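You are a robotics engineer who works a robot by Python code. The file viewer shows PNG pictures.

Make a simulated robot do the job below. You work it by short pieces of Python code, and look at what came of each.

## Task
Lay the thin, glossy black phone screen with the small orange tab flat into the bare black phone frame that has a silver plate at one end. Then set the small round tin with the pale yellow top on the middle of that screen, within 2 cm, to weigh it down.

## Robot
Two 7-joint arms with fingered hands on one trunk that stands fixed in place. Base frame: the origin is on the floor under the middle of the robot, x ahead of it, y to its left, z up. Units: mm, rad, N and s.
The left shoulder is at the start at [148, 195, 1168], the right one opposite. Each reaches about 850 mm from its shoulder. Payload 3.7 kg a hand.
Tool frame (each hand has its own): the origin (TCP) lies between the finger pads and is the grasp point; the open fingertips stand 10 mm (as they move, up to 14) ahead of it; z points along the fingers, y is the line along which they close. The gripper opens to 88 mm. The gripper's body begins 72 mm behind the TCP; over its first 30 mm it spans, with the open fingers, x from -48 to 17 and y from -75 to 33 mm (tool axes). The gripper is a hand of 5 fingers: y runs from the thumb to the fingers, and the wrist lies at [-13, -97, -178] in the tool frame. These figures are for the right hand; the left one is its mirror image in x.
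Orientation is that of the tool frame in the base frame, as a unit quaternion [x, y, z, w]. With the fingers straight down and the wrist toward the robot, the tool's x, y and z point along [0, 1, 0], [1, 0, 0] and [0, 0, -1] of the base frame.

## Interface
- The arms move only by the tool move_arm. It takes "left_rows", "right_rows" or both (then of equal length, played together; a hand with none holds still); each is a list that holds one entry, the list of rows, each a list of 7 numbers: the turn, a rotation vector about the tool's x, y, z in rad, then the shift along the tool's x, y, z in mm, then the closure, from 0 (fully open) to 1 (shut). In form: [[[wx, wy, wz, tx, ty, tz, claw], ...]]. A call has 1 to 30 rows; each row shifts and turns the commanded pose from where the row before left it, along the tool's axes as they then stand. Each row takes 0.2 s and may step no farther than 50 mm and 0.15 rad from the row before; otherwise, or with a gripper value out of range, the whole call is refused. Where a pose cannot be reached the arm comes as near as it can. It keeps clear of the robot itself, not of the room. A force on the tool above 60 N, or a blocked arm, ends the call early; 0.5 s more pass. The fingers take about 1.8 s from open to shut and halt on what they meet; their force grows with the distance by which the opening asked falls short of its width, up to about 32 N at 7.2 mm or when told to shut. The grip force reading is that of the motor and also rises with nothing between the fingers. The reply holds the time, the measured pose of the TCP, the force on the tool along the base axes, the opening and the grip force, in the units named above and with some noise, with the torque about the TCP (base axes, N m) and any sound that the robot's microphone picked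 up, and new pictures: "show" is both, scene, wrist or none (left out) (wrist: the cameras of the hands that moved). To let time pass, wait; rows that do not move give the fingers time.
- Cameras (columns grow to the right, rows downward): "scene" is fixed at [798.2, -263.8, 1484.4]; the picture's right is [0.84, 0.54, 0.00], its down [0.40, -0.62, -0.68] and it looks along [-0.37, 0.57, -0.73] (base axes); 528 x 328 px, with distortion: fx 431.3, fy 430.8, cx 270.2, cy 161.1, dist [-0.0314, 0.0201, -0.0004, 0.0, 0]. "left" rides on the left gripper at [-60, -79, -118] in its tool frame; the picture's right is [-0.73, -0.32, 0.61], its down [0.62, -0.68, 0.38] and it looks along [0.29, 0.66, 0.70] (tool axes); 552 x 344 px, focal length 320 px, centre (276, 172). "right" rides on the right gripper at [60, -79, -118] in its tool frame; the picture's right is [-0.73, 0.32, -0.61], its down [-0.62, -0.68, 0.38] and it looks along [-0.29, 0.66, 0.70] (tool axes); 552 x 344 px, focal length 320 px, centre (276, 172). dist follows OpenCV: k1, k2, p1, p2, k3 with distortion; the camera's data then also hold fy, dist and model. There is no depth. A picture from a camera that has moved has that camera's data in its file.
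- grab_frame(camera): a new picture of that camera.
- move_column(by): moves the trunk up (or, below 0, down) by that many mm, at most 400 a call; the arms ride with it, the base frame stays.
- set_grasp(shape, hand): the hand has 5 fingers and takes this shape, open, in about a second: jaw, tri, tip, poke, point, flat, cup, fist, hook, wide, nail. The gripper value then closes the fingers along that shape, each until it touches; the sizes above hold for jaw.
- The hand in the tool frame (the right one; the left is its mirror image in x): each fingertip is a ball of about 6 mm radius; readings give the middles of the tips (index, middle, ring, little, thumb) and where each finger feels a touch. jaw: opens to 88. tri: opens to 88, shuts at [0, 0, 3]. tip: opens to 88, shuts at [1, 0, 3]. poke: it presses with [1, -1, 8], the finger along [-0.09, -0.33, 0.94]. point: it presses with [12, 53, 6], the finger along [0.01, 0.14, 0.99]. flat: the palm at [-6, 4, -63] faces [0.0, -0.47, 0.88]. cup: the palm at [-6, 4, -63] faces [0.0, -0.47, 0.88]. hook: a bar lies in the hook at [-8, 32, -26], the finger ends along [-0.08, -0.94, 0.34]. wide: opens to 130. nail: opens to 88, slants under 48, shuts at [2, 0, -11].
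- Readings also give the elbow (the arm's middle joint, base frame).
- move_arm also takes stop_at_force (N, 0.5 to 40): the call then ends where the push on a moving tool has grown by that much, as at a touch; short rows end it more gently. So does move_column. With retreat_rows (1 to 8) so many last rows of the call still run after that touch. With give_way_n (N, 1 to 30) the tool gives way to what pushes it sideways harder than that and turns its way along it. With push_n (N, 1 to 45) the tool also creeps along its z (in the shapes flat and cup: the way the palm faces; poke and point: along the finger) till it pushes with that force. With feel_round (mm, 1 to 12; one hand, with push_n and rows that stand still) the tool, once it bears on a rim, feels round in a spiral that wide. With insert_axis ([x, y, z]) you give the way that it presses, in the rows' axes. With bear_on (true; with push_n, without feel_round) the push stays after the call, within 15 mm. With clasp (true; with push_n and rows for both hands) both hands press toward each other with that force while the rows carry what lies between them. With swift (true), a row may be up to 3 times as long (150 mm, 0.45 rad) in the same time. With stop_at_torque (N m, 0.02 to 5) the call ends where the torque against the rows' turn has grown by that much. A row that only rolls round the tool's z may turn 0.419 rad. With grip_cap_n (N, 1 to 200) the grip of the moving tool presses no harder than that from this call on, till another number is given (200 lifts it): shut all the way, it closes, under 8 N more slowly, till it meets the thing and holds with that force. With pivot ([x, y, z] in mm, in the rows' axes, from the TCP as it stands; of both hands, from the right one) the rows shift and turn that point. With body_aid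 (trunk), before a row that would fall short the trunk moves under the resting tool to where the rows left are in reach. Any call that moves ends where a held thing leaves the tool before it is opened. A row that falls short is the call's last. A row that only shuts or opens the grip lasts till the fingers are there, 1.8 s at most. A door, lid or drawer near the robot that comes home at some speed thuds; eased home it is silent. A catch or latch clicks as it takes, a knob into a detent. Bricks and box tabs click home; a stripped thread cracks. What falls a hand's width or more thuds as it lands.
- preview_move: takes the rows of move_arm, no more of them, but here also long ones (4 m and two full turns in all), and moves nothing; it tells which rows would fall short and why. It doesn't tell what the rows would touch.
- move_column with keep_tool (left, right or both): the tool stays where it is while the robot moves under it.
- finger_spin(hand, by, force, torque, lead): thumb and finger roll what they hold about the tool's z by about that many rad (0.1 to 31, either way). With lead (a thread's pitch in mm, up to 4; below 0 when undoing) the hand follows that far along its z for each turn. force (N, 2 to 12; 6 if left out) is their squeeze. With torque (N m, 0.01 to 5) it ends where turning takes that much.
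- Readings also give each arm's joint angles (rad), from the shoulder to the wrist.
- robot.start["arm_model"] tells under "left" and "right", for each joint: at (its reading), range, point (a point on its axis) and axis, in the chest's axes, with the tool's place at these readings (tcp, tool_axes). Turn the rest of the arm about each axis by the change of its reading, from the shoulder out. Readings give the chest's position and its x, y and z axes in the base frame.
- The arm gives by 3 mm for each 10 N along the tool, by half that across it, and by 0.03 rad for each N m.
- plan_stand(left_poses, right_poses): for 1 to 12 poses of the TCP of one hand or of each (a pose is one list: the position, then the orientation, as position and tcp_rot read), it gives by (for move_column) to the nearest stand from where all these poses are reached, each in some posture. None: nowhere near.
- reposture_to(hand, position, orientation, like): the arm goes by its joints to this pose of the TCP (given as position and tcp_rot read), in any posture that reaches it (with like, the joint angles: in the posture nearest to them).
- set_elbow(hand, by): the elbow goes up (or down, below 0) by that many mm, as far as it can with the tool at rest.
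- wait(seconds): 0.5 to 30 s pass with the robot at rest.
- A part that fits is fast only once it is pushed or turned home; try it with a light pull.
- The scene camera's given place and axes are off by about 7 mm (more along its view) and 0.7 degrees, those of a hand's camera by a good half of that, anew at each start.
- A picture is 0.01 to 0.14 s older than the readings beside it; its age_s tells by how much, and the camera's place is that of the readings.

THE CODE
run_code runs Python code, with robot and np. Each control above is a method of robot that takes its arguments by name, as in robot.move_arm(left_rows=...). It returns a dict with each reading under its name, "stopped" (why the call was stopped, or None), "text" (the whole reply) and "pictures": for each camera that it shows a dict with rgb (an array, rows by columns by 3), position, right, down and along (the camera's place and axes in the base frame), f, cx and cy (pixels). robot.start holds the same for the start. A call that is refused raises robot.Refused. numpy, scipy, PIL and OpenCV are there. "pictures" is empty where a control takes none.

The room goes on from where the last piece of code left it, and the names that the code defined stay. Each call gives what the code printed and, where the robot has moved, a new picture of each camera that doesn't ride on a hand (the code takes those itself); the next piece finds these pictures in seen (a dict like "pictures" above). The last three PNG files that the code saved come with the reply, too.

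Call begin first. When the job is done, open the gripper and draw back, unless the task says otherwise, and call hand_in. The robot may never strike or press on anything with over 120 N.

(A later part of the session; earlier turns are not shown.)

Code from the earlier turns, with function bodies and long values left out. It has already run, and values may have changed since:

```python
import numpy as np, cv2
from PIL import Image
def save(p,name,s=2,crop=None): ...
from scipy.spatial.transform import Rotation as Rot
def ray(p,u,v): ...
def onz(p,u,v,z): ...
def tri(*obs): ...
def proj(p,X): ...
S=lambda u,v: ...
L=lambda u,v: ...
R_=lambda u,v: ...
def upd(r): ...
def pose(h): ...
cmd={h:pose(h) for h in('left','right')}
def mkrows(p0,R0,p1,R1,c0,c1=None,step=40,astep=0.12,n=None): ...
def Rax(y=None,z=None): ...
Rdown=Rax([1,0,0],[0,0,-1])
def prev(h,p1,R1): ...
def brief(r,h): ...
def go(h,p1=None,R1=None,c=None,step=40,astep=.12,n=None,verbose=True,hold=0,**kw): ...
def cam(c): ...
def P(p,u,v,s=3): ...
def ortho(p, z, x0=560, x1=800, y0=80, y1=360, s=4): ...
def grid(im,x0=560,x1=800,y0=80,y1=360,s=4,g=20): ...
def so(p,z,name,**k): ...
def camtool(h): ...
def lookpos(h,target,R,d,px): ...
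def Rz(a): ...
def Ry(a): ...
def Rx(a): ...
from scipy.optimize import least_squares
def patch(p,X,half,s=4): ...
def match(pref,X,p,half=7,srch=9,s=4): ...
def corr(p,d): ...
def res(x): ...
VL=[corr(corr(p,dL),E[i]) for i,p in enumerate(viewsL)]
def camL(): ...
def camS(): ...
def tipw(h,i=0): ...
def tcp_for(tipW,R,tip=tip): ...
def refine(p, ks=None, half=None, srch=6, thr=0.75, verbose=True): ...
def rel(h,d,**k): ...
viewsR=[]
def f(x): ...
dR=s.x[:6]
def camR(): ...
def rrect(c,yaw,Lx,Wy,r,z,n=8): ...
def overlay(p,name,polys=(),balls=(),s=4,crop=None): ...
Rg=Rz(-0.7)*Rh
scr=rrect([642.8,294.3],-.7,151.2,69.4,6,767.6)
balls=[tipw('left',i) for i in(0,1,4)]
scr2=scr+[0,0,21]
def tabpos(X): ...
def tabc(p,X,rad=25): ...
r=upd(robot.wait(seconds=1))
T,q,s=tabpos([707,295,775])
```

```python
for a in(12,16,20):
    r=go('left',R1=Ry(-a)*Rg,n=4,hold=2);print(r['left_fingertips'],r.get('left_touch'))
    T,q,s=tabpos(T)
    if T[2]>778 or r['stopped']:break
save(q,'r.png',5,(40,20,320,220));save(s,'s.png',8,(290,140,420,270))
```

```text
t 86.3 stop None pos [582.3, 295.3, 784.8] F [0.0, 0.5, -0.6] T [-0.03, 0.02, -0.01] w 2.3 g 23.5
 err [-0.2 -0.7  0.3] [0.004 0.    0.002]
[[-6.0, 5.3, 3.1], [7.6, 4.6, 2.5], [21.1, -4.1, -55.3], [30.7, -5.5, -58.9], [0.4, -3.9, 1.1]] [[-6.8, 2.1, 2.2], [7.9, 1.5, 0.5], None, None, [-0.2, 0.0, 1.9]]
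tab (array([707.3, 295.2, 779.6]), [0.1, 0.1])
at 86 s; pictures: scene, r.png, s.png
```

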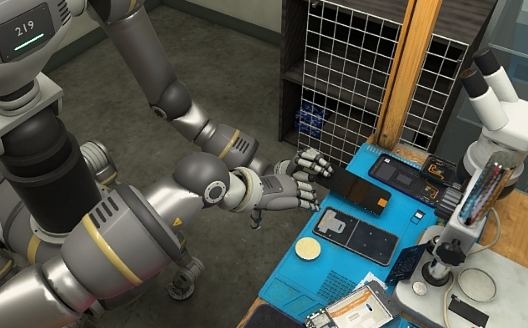

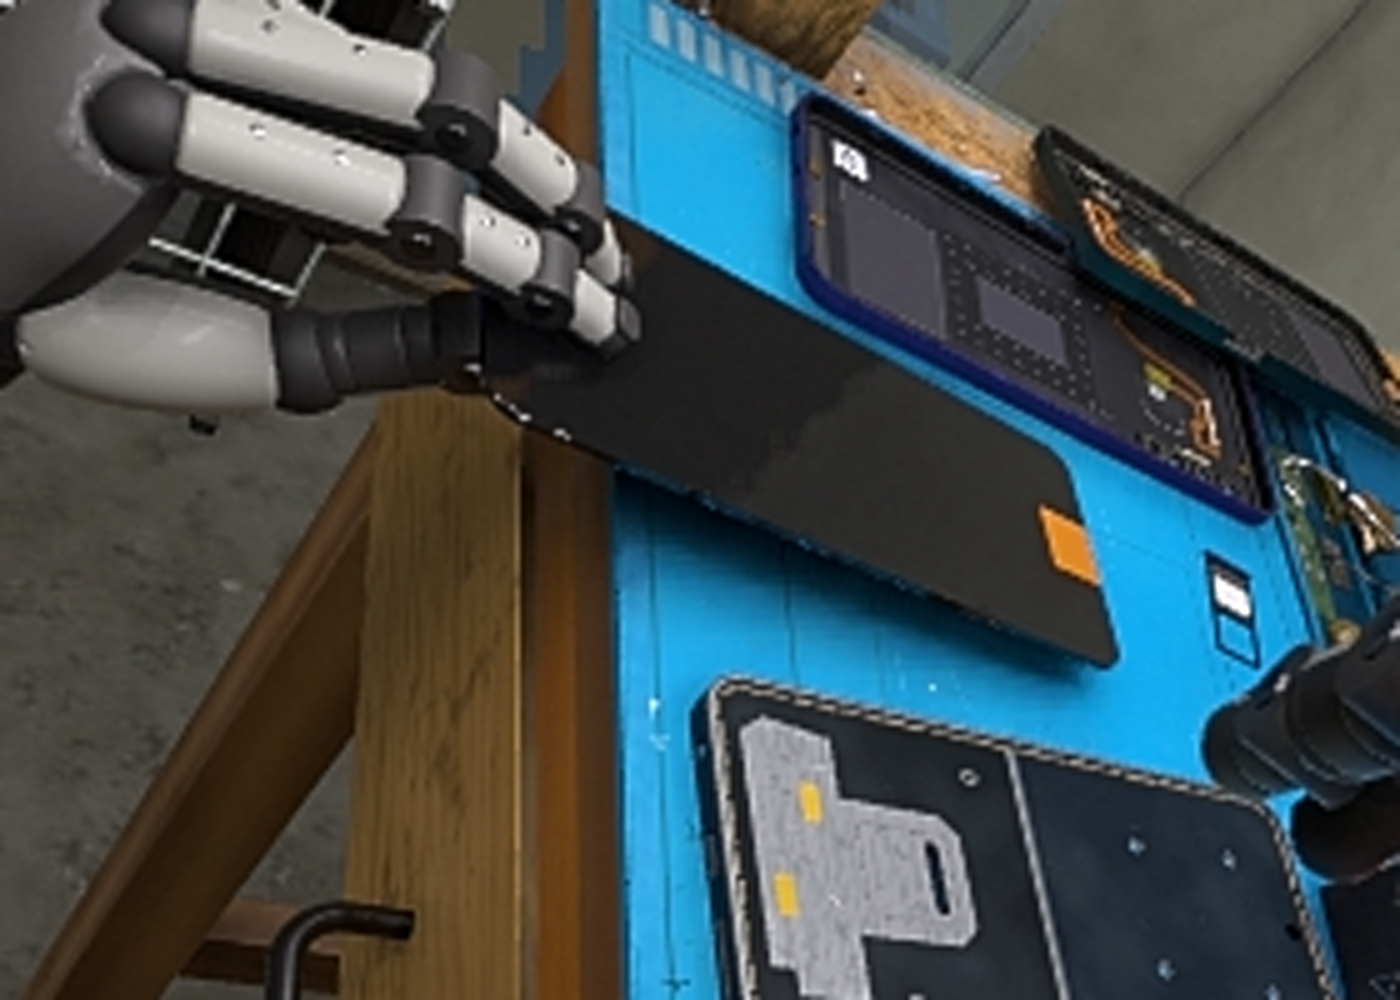

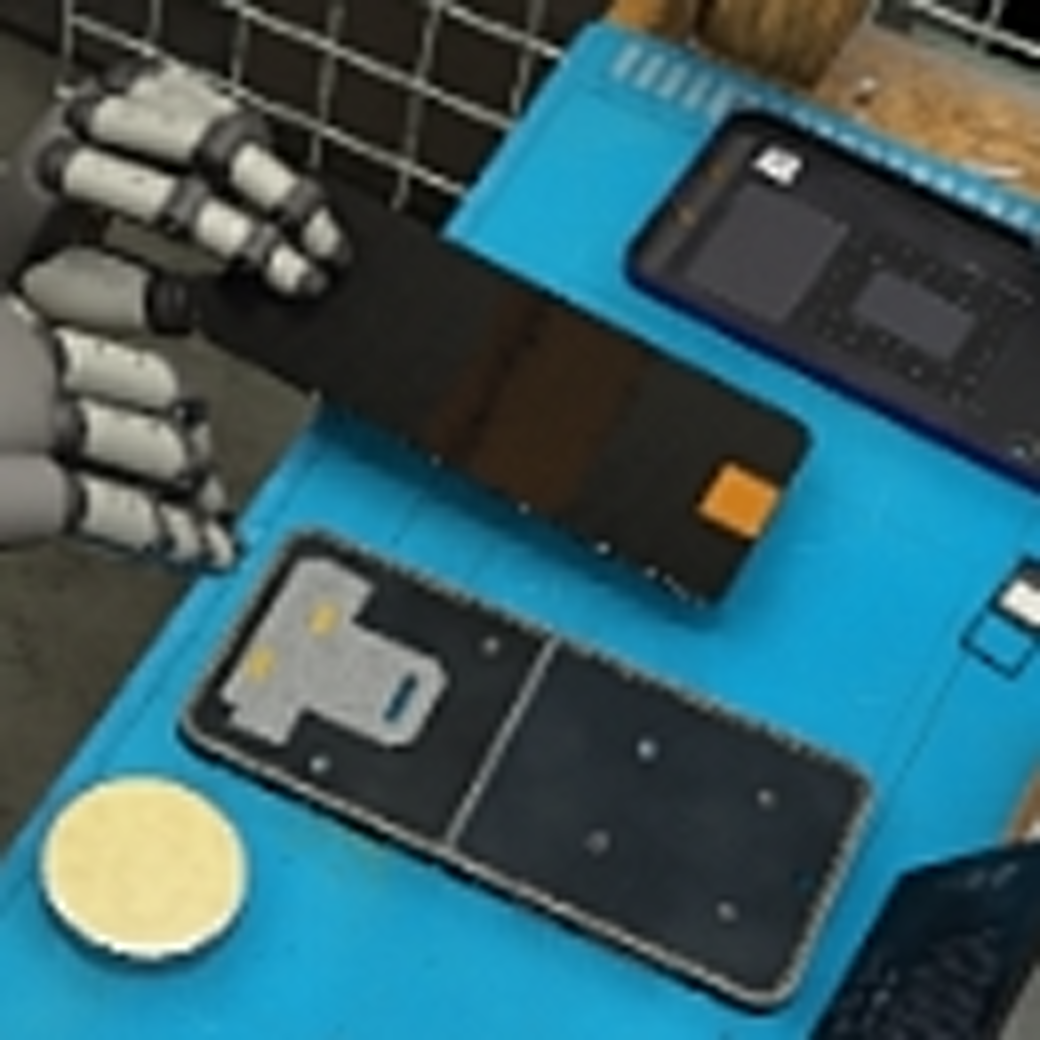

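```python
from scipy.ndimage import map_coordinates,gaussian_filter1d
def outline(Lx,Wy,r,step=4):
    P_=[];N=[]
    for x in np.arange(-Lx/2+r+1,Lx/2-r,step):
        for s_ in(1,-1):P_.append([x,s_*Wy/2,0]);N.append([0,s_,0])
    for y in np.arange(-Wy/2+r+1,Wy/2-r,step):
        for s_ in(1,-1):P_.append([s_*Lx/2,y,0]);N.append([s_,0,0])
    return np.array(P_),np.array(N,float)
def Tf(x,P_):return Rot.from_euler('ZYX',x[3:6],degrees=True).apply(P_)+x[:3]
def edges(p,PW,NW,rng=3,ch=2,minc=40):
    # blue outside, dark inside
    a=proj(p,PW);b=proj(p,PW+NW);tw=np.cross(NW,[0,0,1.]);t=proj(p,PW+tw)-a;t/=np.linalg.norm(t,axis=1)[:,None]
    n=np.c_[-t[:,1],t[:,0]];n*=np.sign(np.sum(n*(b-a),1))[:,None]
    im=p['rgb'].astype(float);g=im[...,2]
    ts=np.arange(-rng-2,rng+2.01,.25);out=[]
    for i in range(len(a)):
        if not(6<a[i,0]<g.shape[1]-6 and 6<a[i,1]<g.shape[0]-6):continue
        pr_=np.mean([map_coordinates(g,(a[i]+k*t[i]+ts[:,None]*n[i])[:,::-1].T,order=1) for k in(-1,0,1)],0)
        d=np.gradient(gaussian_filter1d(pr_,2));d[:8]=0;d[-8:]=0;j=np.argmax(d)
        if pr_[min(j+6,len(ts)-1)]-pr_[max(j-6,0)]<minc:continue
        w=d[max(j-3,0):j+4].clip(0);out.append((i,a[i]+n[i]*(ts[max(j-3,0):j+4]@w/w.sum()),n[i]))
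    return out
SL,SW=151.2,69.4
def fitscreen(views,x0,th=1.6,rngs=(6,3,2),free=None,extra=None):
    x=np.array(x0,float);P0,N0=outline(SL,SW,6)
    for rng in rngs:
        Rm=Rot.from_euler('ZYX',x[3:6],degrees=True);O=[]
        for p in views:
            PW=Tf(x,P0);NW=Rm.apply(N0)
            low=np.sum((p['position']-PW)*NW,1)>0
            Pm=P0-np.outer(low,[0,0,th])
            e=edges(p,Tf(x,Pm),NW,rng)
            O.append((p,Pm[[i for i,_,_ in e]],np.array([u for _,u,_ in e]),np.array([n for _,_,n in e])))
        xs=x.copy()
        def f(x):
            r=[np.sum((proj(p,Tf(x,Pm))-u)*n,1)/.25 for p,Pm,u,n in O if len(Pm)]
            return np.concatenate(r+[(x-np.array(x0))/(free if free is not None else 10)]+([extra(x)] if extra else []))
        s=least_squares(f,x,loss='cauchy');x=s.x
    print('screen',x.round(2),[len(o[1]) for o in O],np.median(np.abs(s.fun)).round(2))
    return x
r=go('left',R1=Ry(-15)*Rg,n=4,hold=2);print(r['left_fingertips'],r.get('left_touch'))
upd(robot.wait(seconds=1))
T,q,s=tabpos(T)
s=refine(s,verbose=False)
xs=fitscreen([q,s],[640,295,787,0,1,0])
scrm=rrect([0,0],0,SL,SW,6,0)
overlay(q,'r.png',[Tf(xs,scrm)],[],5,(40,20,320,220));overlay(s,'s.png',[Tf(xs,scrm)],[],8,(290,140,420,270))
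print(pose('left')[0],Tf(xs,np.array([[SL/2-7.5,0,0],[-SL/2,0,0]])))
```

```text
t 87.6 stop None pos [581.9, 295.9, 783.0] F [-0.3, 0.7, 0.7] T [0.03, 0.03, -0.02] w 2.3 g 23.8
 err [-0.6 -0.1 -1.5] [0.004 0.003 0.005]
[[-6.0, 5.3, 3.1], [7.6, 4.6, 2.5], [21.1, -4.1, -55.3], [30.7, -5.5, -58.9], [0.4, -3.9, 1.1]] [[-6.9, 1.6, 2.7], [8.0, 2.1, 1.4], None, None, [-0.1, 0.3, 2.2]]
tab (array([707.1, 295.6, 785.6]), [0.0, 0.0])
screen [ 6.4026e+02  2.9544e+02  7.8747e+02 -5.0000e-02  1.6100e+00 -2.2500e+00] [36, 59] 0.11
[581.9 295.9 782.9] [[708.33322154 295.38090079 785.56279594]
 [564.68967584 295.50073239 789.58863976]]
at 89 s; pictures: scene, r.png, s.png
```

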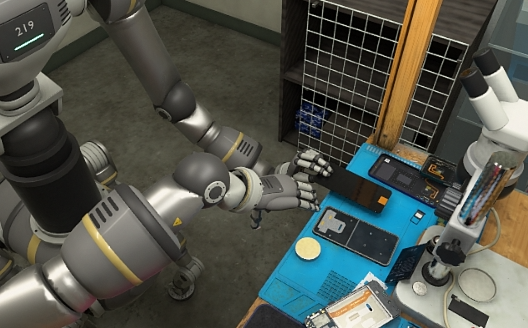

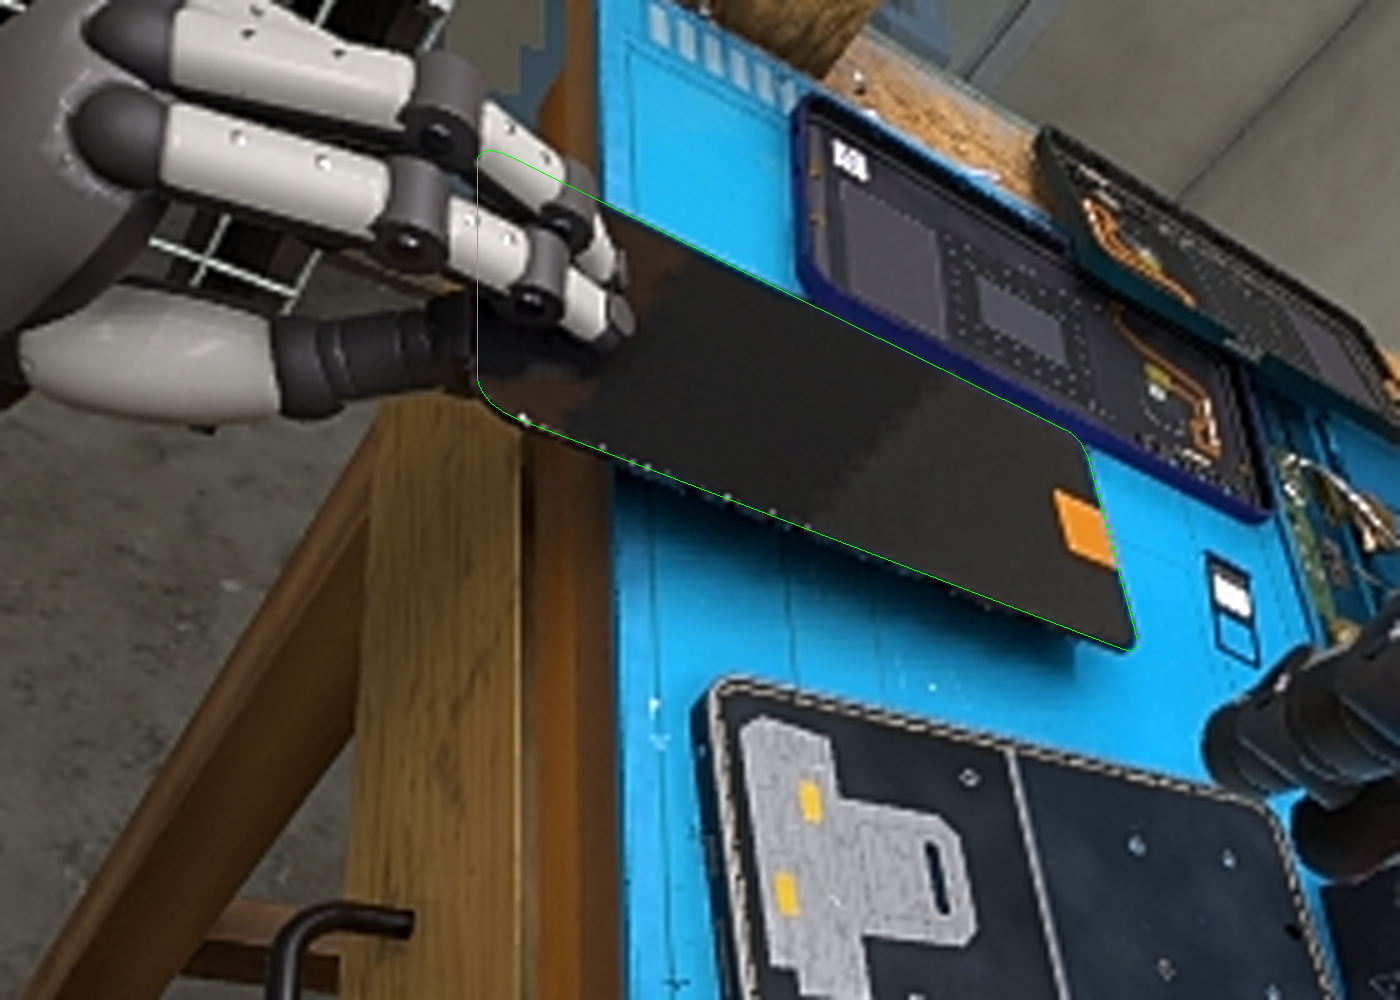

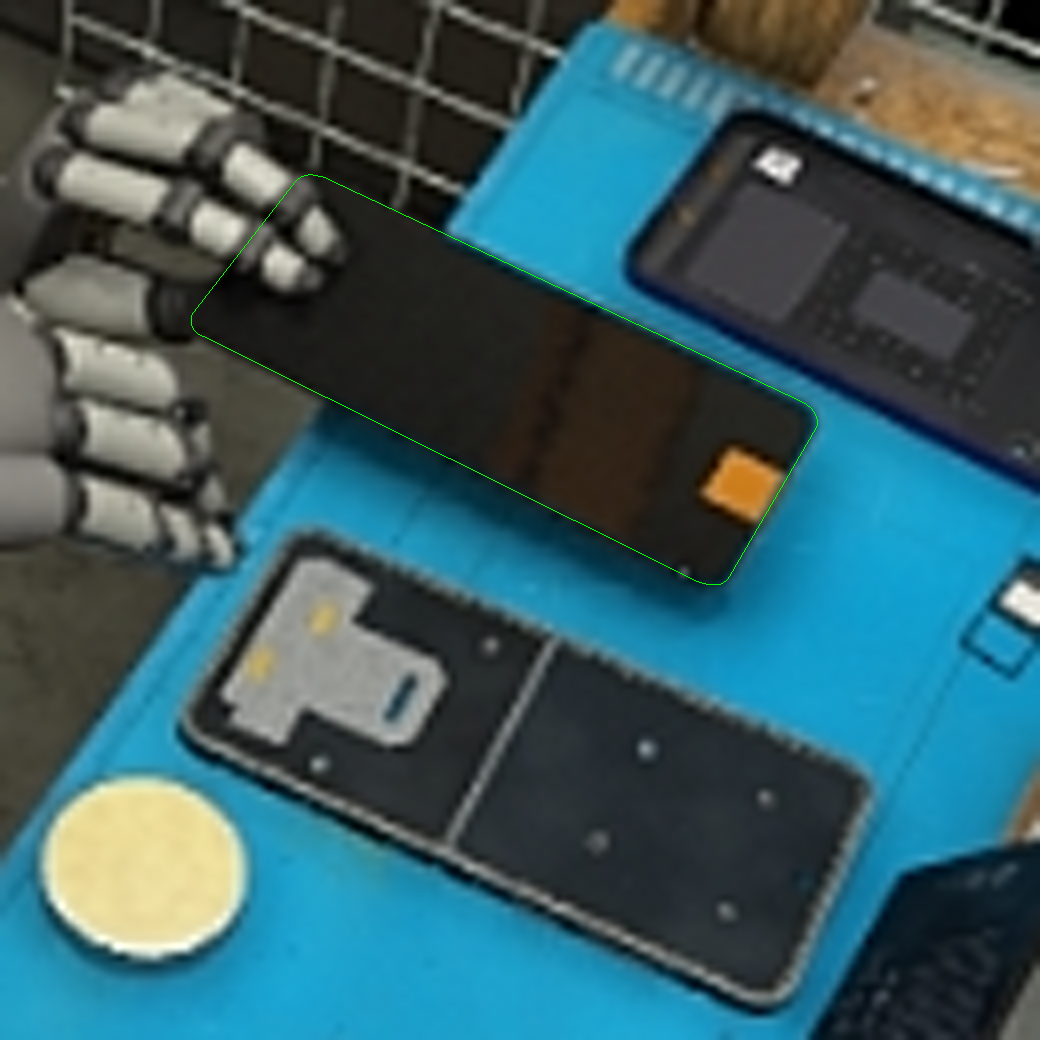

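```python
VR=[refine(corr(p,dR),verbose=False) for p in viewsR]
def fitframe(views,x0,rngs=(3,2,2)):
    x=np.array(x0,float) # cx,cy,yaw,L,W,ztop,zbot
    P0,N0=outline(156,72.5,10)
    def pts(x,P0,N0,low):
        P_=P0.copy();P_[:,0]=np.where(N0[:,0]!=0,N0[:,0]*x[3]/2,P0[:,0]);P_[:,1]=np.where(N0[:,1]!=0,N0[:,1]*x[4]/2,P0[:,1])
        P_[:,2]=np.where(low,x[6],x[5]);return Rz(x[2]).apply(P_)+[x[0],x[1],0]
    for rng in rngs:
        O=[]
        for p in views:
            NW=Rz(x[2]).apply(N0);PW=pts(x,P0,N0,np.zeros(len(P0),bool));low=np.sum((p['position']-PW)*NW,1)>0
            e=edges(p,pts(x,P0,N0,low),NW,rng);I=[i for i,_,_ in e]
            O.append((p,P0[I],N0[I],low[I],np.array([u for _,u,_ in e]),np.array([n for _,_,n in e])))
        f=lambda x:np.concatenate([np.sum((proj(p,pts(x,a,b,l))-u)*n,1)/.25 for p,a,b,l,u,n in O if len(a)]+[[(x[6]-766.3)/.2]])
        s=least_squares(f,x,loss='cauchy');x=s.x
    print(x.round(2),np.median(np.abs(s.fun)));return x
xf=fitframe(VL[1:]+VR,[692.5,202.4,2.8,156.5,72.5,772.5,766])
kw=dict(x0=605,x1=780,y0=155,y1=250,s=7)
ims=[]
for p in(VR[2],VL[6]):
    im=ortho(p,772,**kw)
    for Lx,Wy,c in((SL,SW,(0,255,0)),):
        pp=rrect(xf[:2],xf[2],Lx,Wy,6,0);cv2.polylines(im,[np.round(np.c_[(250-pp[:,1])*7-.5,(780-pp[:,0])*7-.5]).astype(np.int32)],True,c,1)
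    ims.append(grid(im,**kw))
Image.fromarray(np.hstack(ims)).save('a.png')
```

```text
[693.02 202.46   2.76 156.63  74.09 770.59 766.4 ] 1.1735902988772415
at 89 s; pictures: a.png
```

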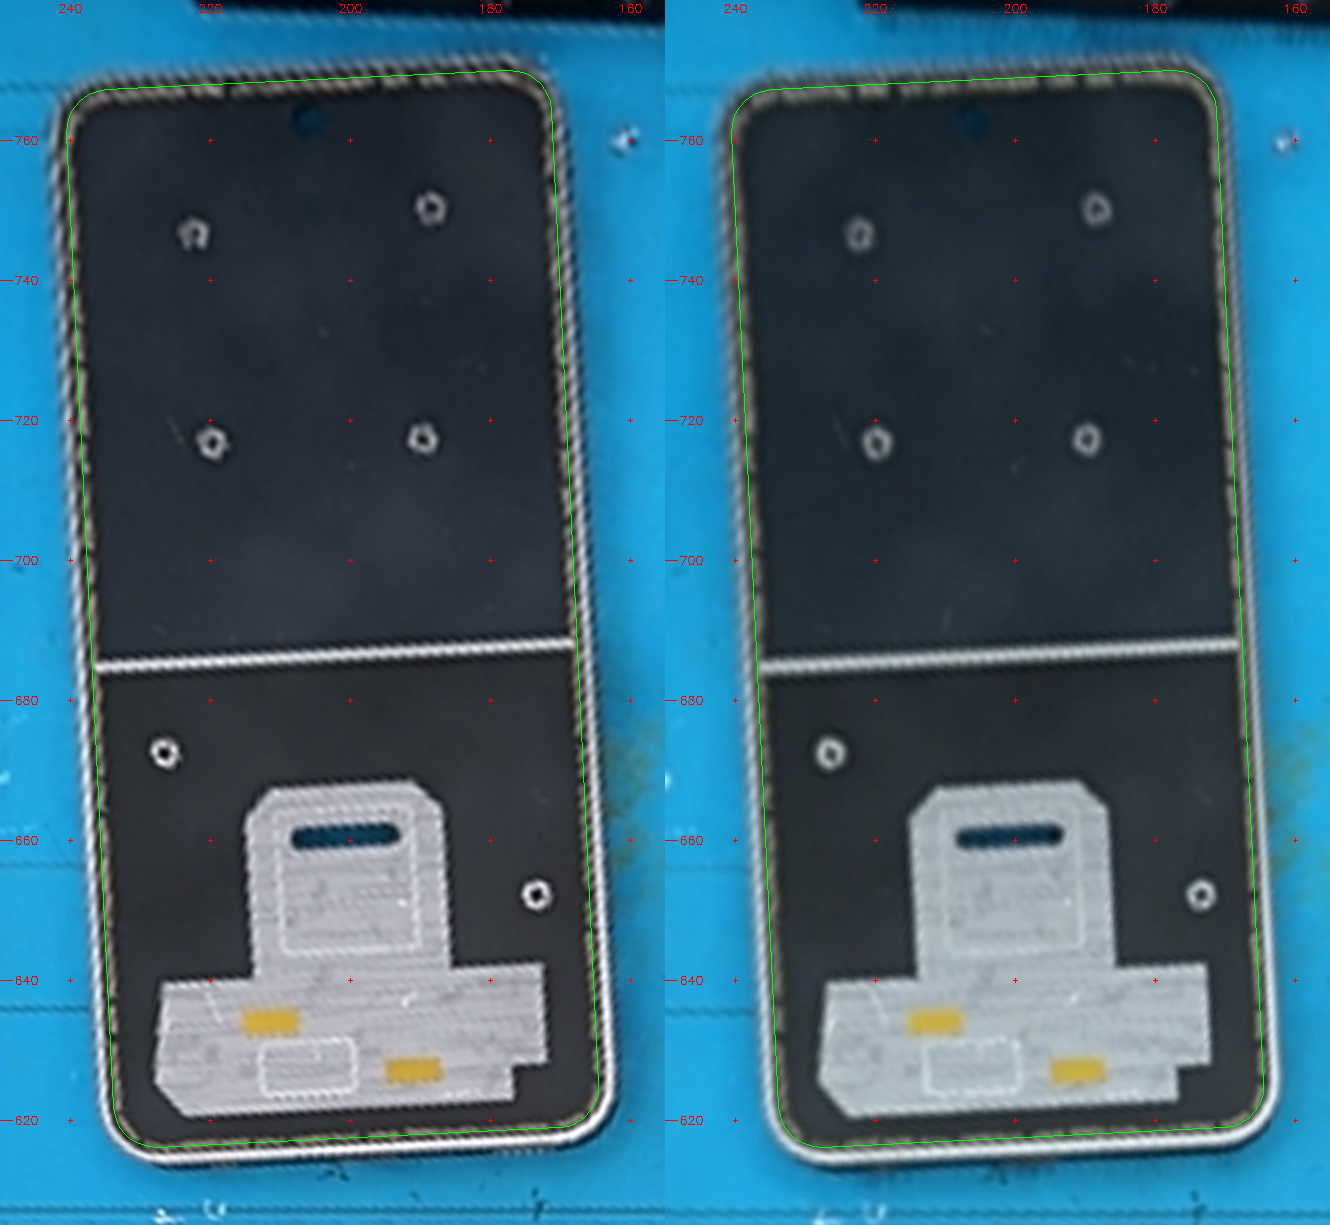

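```python
FC=np.array([692.7,202.4]);FY=2.76;ax=np.array([np.cos(np.radians(FY)),np.sin(np.radians(FY))]);lat=np.array([-ax[1],ax[0]])
def movescreen(xc,xt,**k):
    Rc=Rot.from_euler('ZYX',xc[3:6],degrees=True);Rt=Rot.from_euler('ZYX',xt[3:6],degrees=True);G=Rt*Rc.inv()
    p,R=cmd['left']
    return go('left',G.apply(p-xc[:3])+xt[:3],G*R,**k)
xt=np.r_[FC-50*ax,786,FY,1.2,0]
r=movescreen(xs,xt,n=24,hold=2);print(r['left_fingertips'],r.get('left_touch'),r['left_joint angles'],r['left_elbow'])
upd(robot.wait(seconds=.6))
q=refine(camR(),ks=['md','dot','tin','sim','plate','grid','s5','s6']);s=refine(camS(),ks=['md','dot','tin','sim','plate','grid','s5','s6'])
Xt=Tf(xt,np.array([SL/2-8.6,0.2,0]));print(Xt,tri((q,*tabc(q,Xt)),(s,*tabc(s,Xt))))
frm=rrect(FC,FY,156,73.5,8,772.3)
overlay(q,'r.png',[Tf(xt,scrm)],[],5,(60,80,340,280));overlay(s,'s.png',[Tf(xt,scrm)],[],8,(280,160,410,290))
```

```text
t 93.9 stop None pos [586.1, 197.4, 781.8] F [-0.2, -0.9, -0.1] T [0.03, 0.01, 0.01] w 1.4 g 24.0
 err [ 1.  -0.5 -0.8] [-0.001  0.008  0.005]
[[-6.0, 5.6, 2.3], [7.6, 4.6, 2.5], [21.1, -4.1, -55.3], [30.7, -5.5, -58.9], [0.4, -3.9, 1.1]] [[-5.4, 2.1, 2.5], [8.9, 0.9, 1.2], None, None, [-0.6, -0.2, 2.0]] [0.401, 0.007, 0.045, 0.922, -0.035, 1.492, -0.014] [199.6, 200.7, 838.7]
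[('s5', [0.5, -0.1]), ('s6', [0.5, -0.1]), ('tin', [0.2, 0.2]), ('sim', [0.5, 0.5]), ('grid', [0.2, 0.1])]
 dpos [-0.1 -0.1 -0.1] rot [ 0.0003 -0.0005 -0.001 ] res 0.8
[('s5', [0.2, 0.1]), ('s6', [1.2, -0.2]), ('tin', [-0.2, -0.3]), ('sim', [-0.2, -0.1]), ('grid', [-0.1, 1.4]), ('plate', [0.1, 0.1])]
 dpos [-0.3 -0.4 -0. ] rot [0.0003 0.0003 0.0003] res 2.5
[709.6559723  203.41765225 784.59685787] (array([711.9, 203.1, 787.1]), [0.2, 0.2])
at 95 s; pictures: scene, r.png, s.png
```

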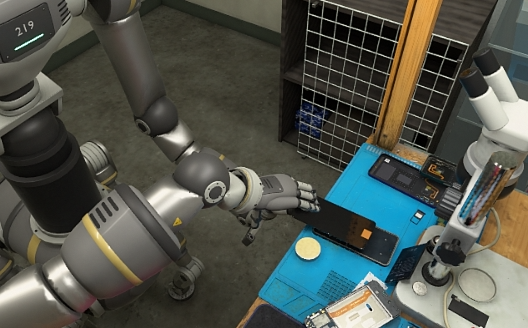

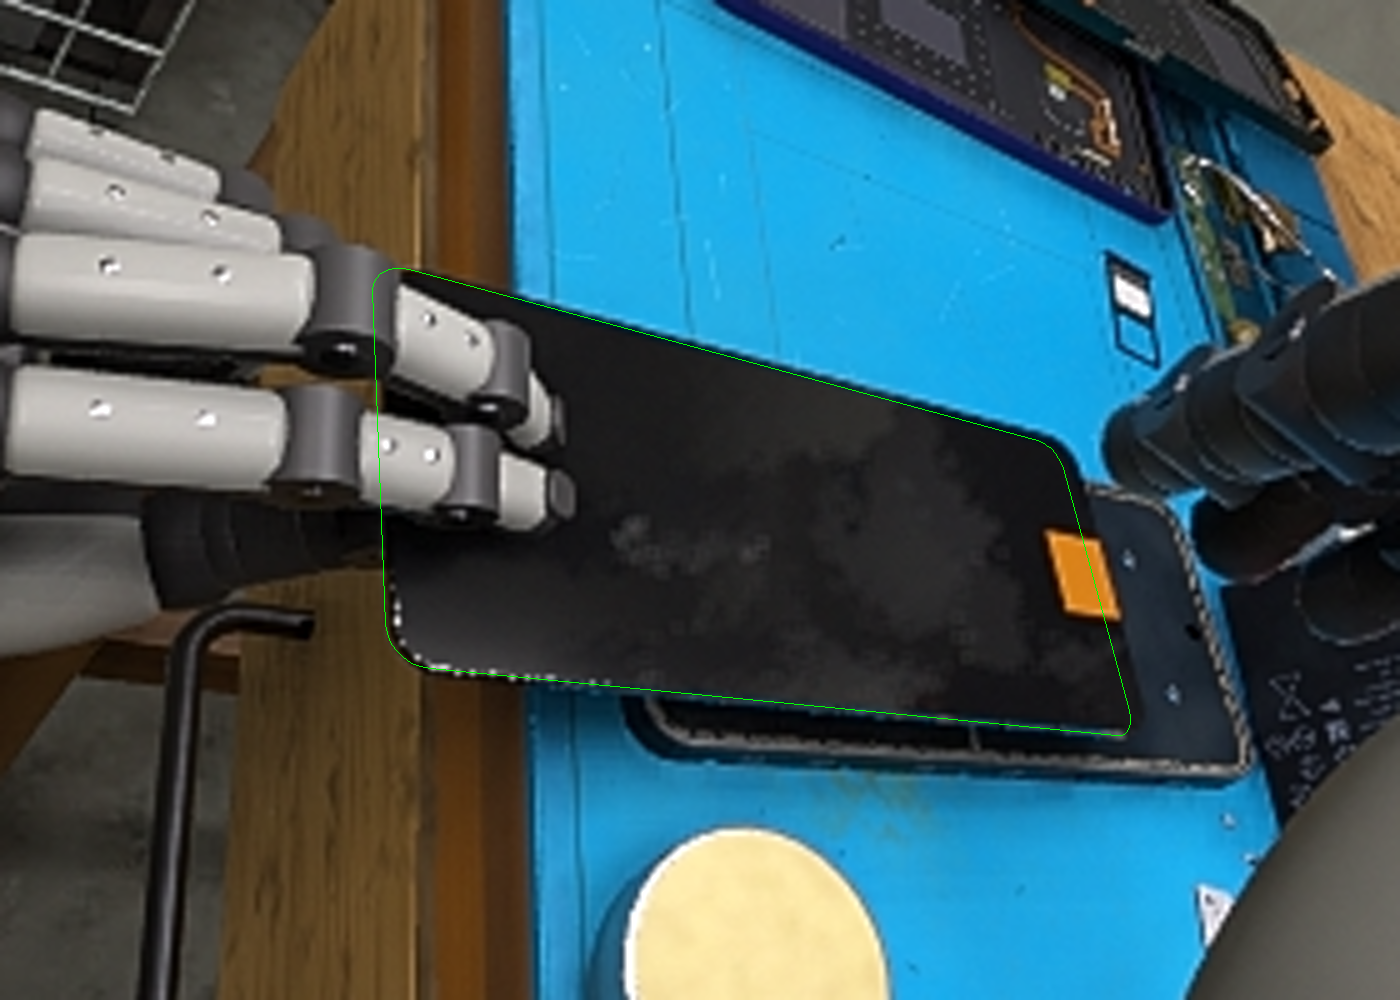

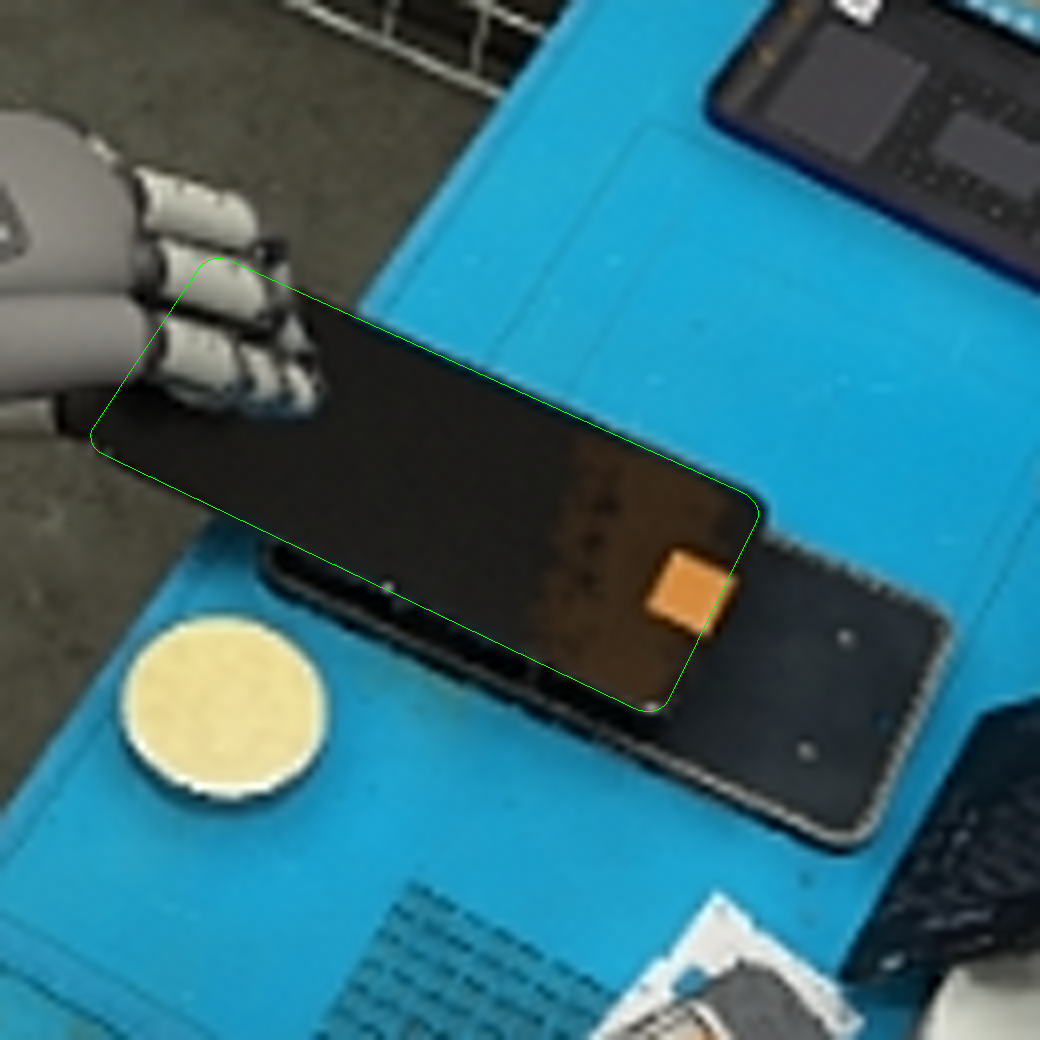

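```python
KS=['md','dot','tin','sim','plate','grid','s5','s6']
Ra=Rz(28)*Ry(12)*Rdown
pa=np.array([590,197,1030])-Ra.apply([60,-79,-118]);print(pa,pa+Ra.apply([-13,-97,-178]))
go('right',pa,Ra);upd(robot.wait(seconds=.6))
q2=refine(camR(),ks=KS)
def tabextra(views):
    Xt=Tf(xs,np.array([SL/2-8.0,0,0]));uv=[(p,tabc(p,Xt)) for p in views]
    return lambda x:np.concatenate([(proj(p,Tf(x,np.array([SL/2-8.0,0,0.2])))[0]-u)/.15 for p,u in uv])
xs=xt+[2,0,1.5,0,-1,0]
xs=fitscreen([q,s,q2],xs,rngs=(3,2,2),extra=tabextra([q,s,q2]))
def rep(xs):
    for nm,d in(('far',SL/2),('near',-SL/2)):
        X=Tf(xs,np.array([d,0,0]));print(nm,'along',round((X[:2]-FC)@ax,2),'lat',round((X[:2]-FC)@lat,2),'z',X[2].round(2))
rep(xs)
overlay(q2,'r.png',[Tf(xs,scrm)],[],5,(0,20,300,260))
```

```text
[664.73502128 168.78311265 898.15355954] [ 619.74017645  130.13551862 1092.43126648]
t 96.2 stop None pos [665.4, 169.3, 897.1] F [-0.7, -0.2, -0.4] T [0.0, 0.01, -0.01] w 87.7 g 0.2
 err [ 0.7  0.5 -1.1] [-0.001 -0.001  0.003]
[('sim', [-0.8, -0.1]), ('grid', [-0.6, -0.2]), ('plate', [-0.7, 0.1])]
 dpos [ 0.4  0.1 -0.2] rot [0.0004 0.0011 0.0007] res 0.4
screen [6.4441e+02 1.9959e+02 7.8765e+02 2.4300e+00 1.1000e-01 8.4000e-01] [36, 35, 56] 0.08
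far along 27.23 lat -0.92 z 787.52
near along -123.97 lat -0.05 z 787.79
at 97 s; pictures: scene, r.png
```

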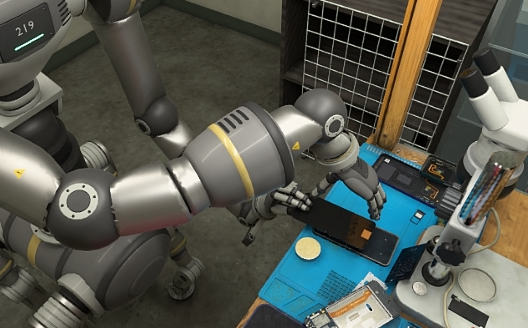

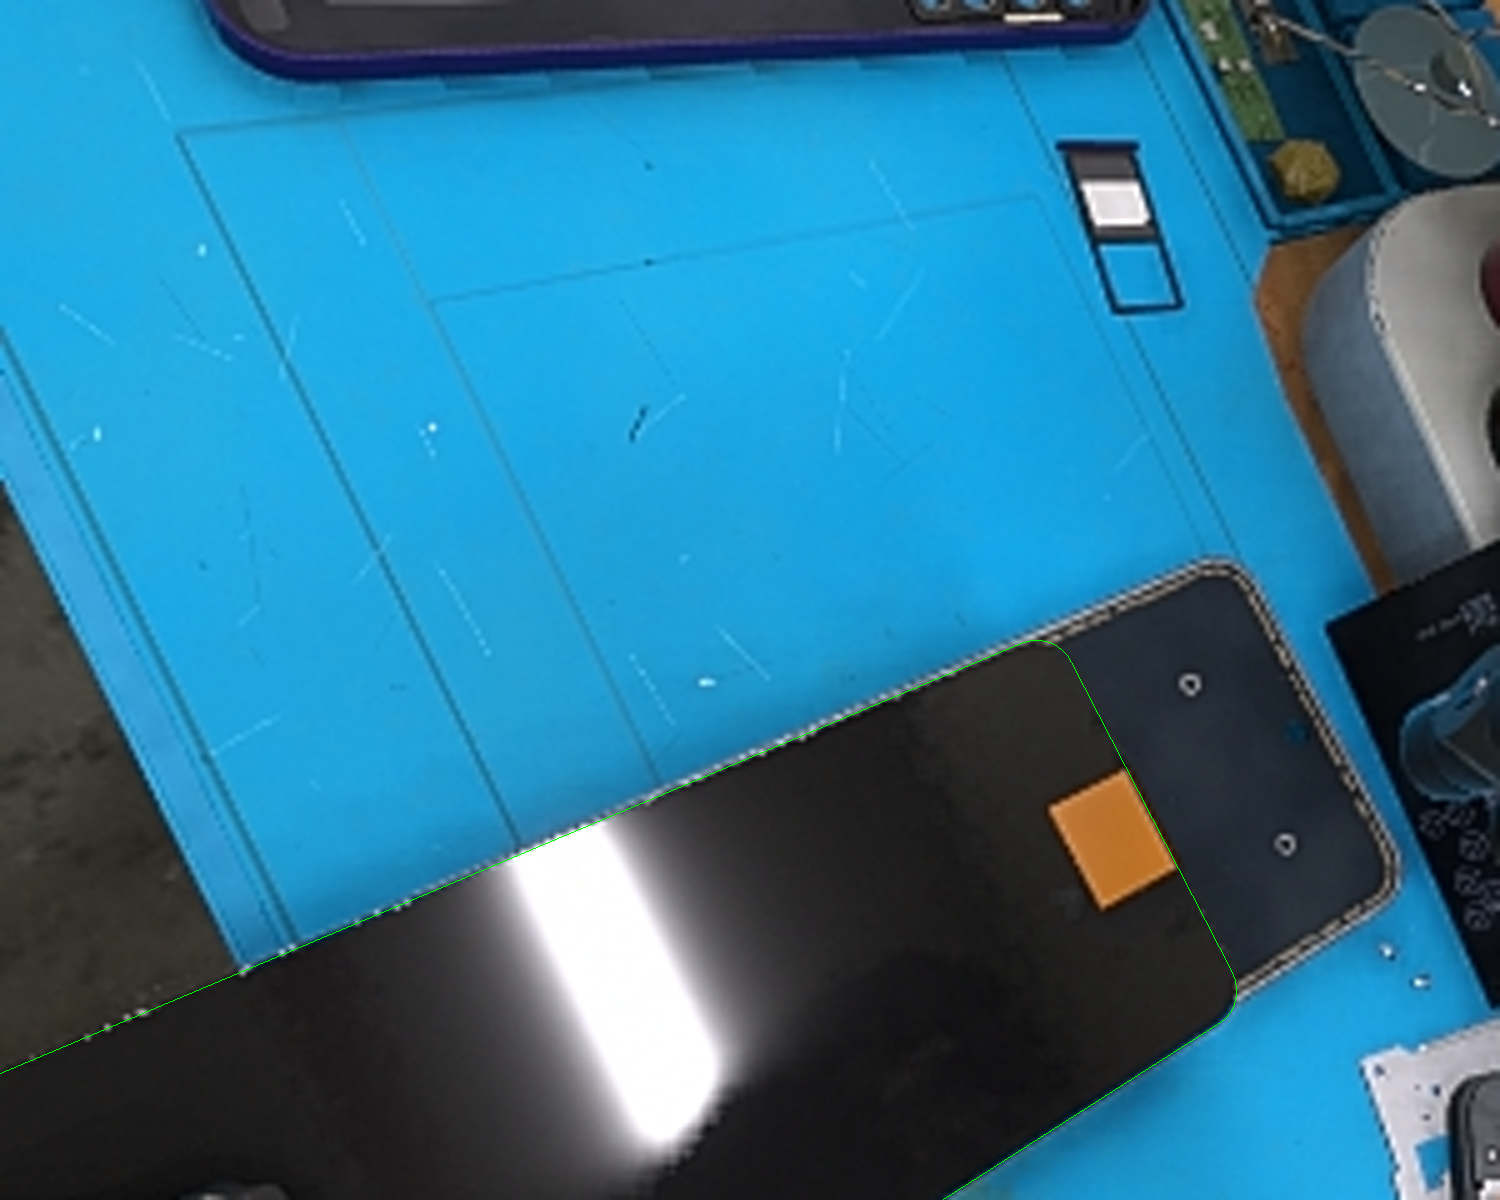

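```python
xt=np.r_[FC-49.5*ax,777.5,FY,1.5,0]
r=movescreen(xs,xt,n=10,hold=2);print(r['left_fingertips'],r.get('left_touch'))
upd(robot.wait(seconds=.6))
q2=refine(camR(),ks=KS,thr=.65);s=refine(camS(),ks=KS,verbose=False)
xs=xt.copy()
Xt=Tf(xt,np.array([SL/2-8.0,0,0.2]));tt=tri((q2,*tabc(q2,Xt)),(s,*tabc(s,Xt)));print(Xt,tt)
def orthoov(p,z,name,polys=(),kw=dict(x0=555,x1=780,y0=150,y1=255,s=6)):
    im=ortho(p,z,**kw)
    for pp in polys:
        pp=np.array([onz(p,*uv,z) for uv in proj(p,pp)])
        cv2.polylines(im,[np.round(np.c_[(kw['y1']-pp[:,1])*kw['s']-.5,(kw['x1']-pp[:,0])*kw['s']-.5]).astype(np.int32)],True,(0,255,0),1)
    return grid(im,**kw)
Image.fromarray(np.hstack([orthoov(q2,773,'',[]),orthoov(q2,773,'',[Tf(xt,scrm)])])).save('a.png')
overlay(s,'s.png',[Tf(xt,scrm)],[],8,(280,160,410,290))
```

```text
t 99.2 stop None pos [584.7, 198.0, 773.1] F [1.5, 0.7, -0.2] T [0.02, 0.03, 0.03] w 1.3 g 24.3
 err [ 0.9  0.1 -0.8] [0.006 0.    0.004]
[[-6.3, 3.9, 2.1], [7.6, 4.6, 2.5], [21.1, -4.1, -55.3], [30.7, -5.5, -58.9], [0.0, -4.4, 1.9]] [[-6.4, 1.3, 0.8], [7.9, 1.9, 2.8], None, None, [-0.5, -1.0, 1.7]]
[('s5', [-0.7, -0.2]), ('s6', [-0.4, -0.1]), ('sim', [-0.8, -0.1]), ('grid', [-0.5, -0.2]), ('plate', [-0.7, 0.1]), ('dot', [-0.5, -0.1])]
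 dpos [ 0.2  0.2 -0.1] rot [0.0004 0.0016 0.0005] res 0.8
[710.76109531 203.27069617 775.93036976] (array([710. , 202.6, 787.5]), [0.1, 0.1])
at 100 s; pictures: scene, a.png, s.png
```

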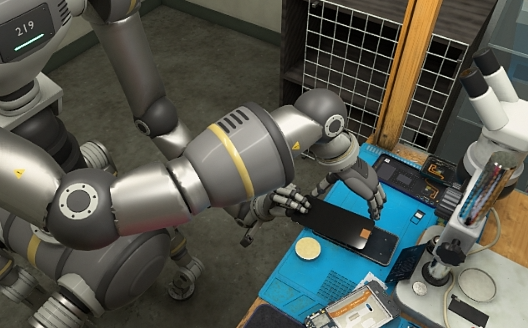

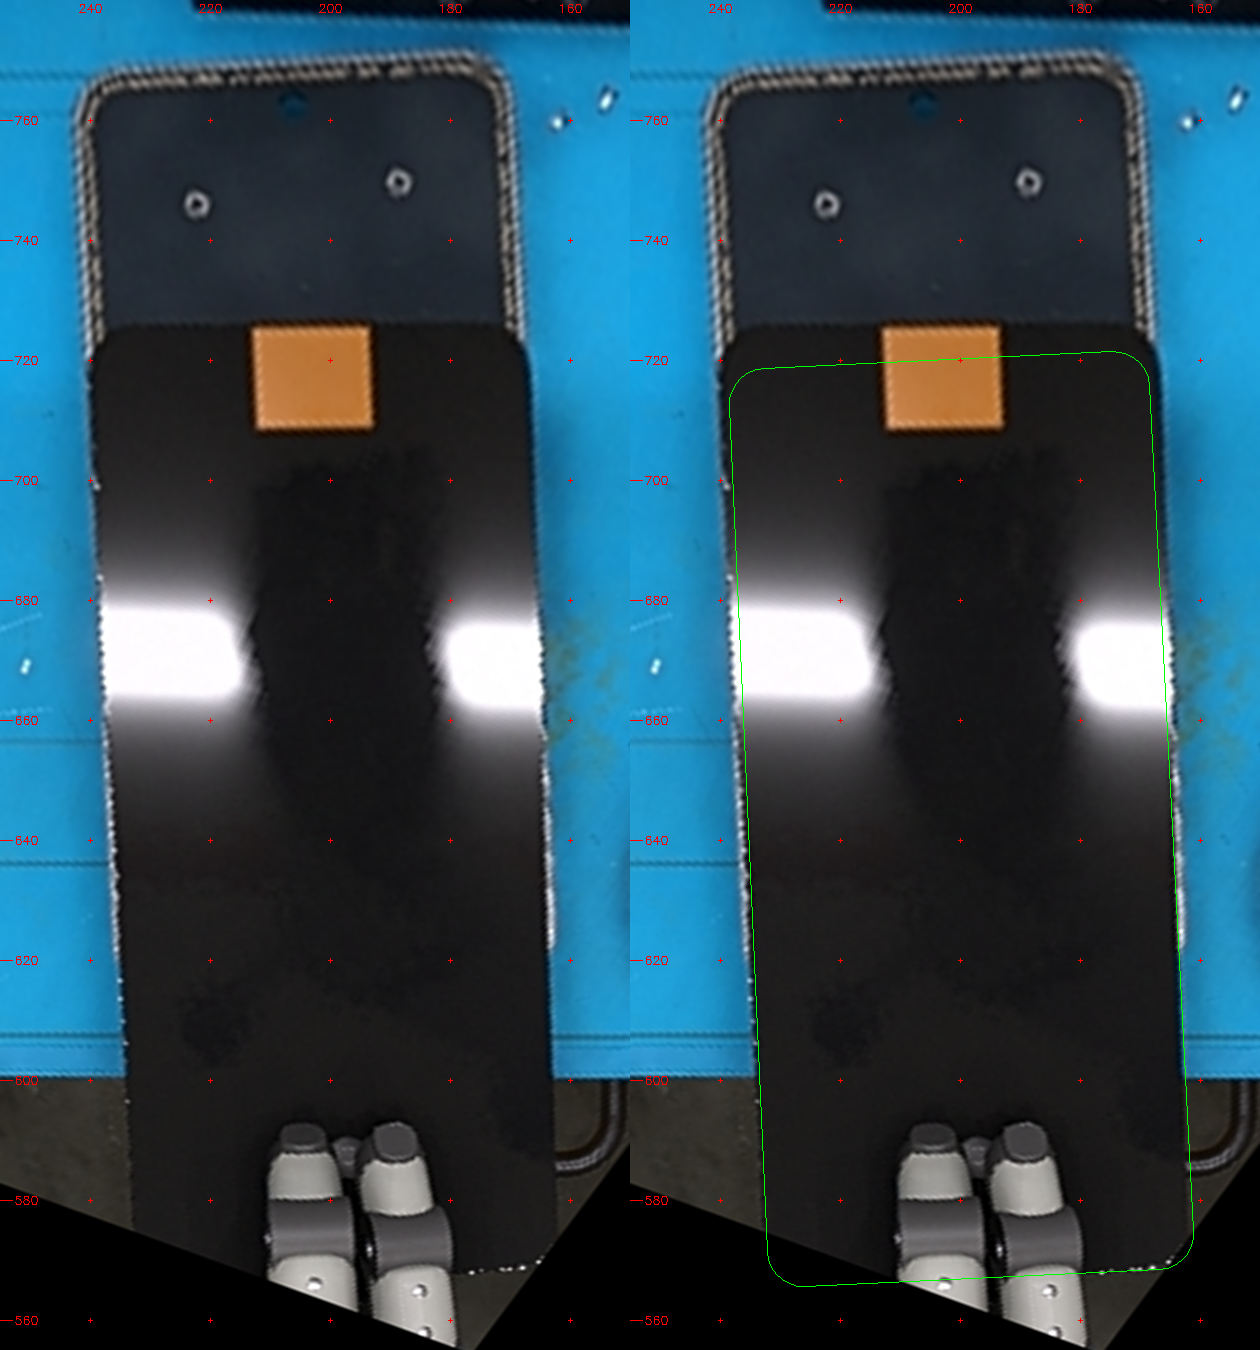

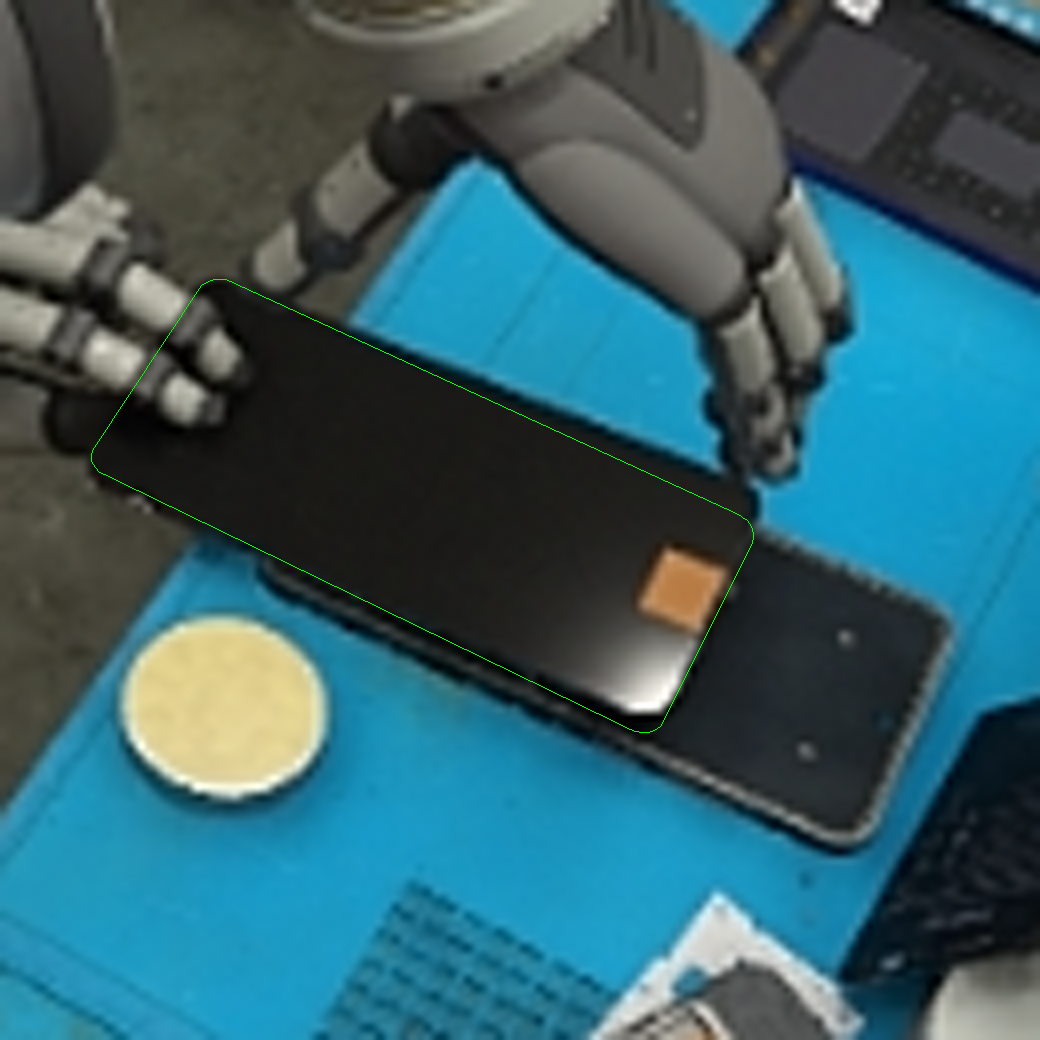

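```python
def measure(x0,ks=KS,extra_views=()):
    global xs,q2,s
    q2=refine(camR(),ks=ks,thr=.65,verbose=False);s=refine(camS(),ks=ks,verbose=False)
    xs=np.array(x0,float)
    Xt=Tf(xs,np.array([SL/2-8.0,0,0.2]));tt=tri((q2,*tabc(q2,Xt)),(s,*tabc(s,Xt)));print('tab',tt)
    X0=Tf(xs,np.array([-SL/2+20,0,0]));d=tt[0]-X0;d/=np.linalg.norm(d)
    xs[3]=np.degrees(np.arctan2(d[1],d[0]));xs[4]=-np.degrees(np.arcsin(d[2]));xs[:3]=tt[0]-d*(SL/2-8)
    V=[q2,s]+list(extra_views)
    xs=fitscreen(V,xs,rngs=(3,2,2),extra=tabextra(V));rep(xs)
    Image.fromarray(np.hstack([orthoov(q2,773,'',[]),orthoov(q2,773,'',[Tf(xs,scrm)])])).save('a.png')
    overlay(s,'s.png',[Tf(xs,scrm)],[],8,(280,160,410,290))
r=upd(robot.wait(seconds=1));brief(r,'left');print(r['left_fingertips'],r.get('left_touch'))
measure(xt)
```

```text
t 100.8 stop None pos [584.6, 198.1, 773.1] F [-0.5, 0.3, -0.1] T [0.0, -0.01, -0.01] w 1.3 g 23.6
[[-6.3, 3.9, 2.1], [7.6, 4.6, 2.5], [21.1, -4.1, -55.3], [30.7, -5.5, -58.9], [0.0, -4.4, 1.9]] [[-5.5, 0.7, 1.1], [7.3, 1.4, 2.3], None, None, [0.7, -1.0, 2.2]]
tab (array([710. , 202.7, 787.6]), [0.1, 0.1])
screen [642.81 199.86 782.41   2.46  -4.39   4.23] [52, 47] 0.27
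far along 25.43 lat -0.53 z 788.2
near along -125.33 lat 0.26 z 776.62
at 101 s; pictures: scene, a.png, s.png
```

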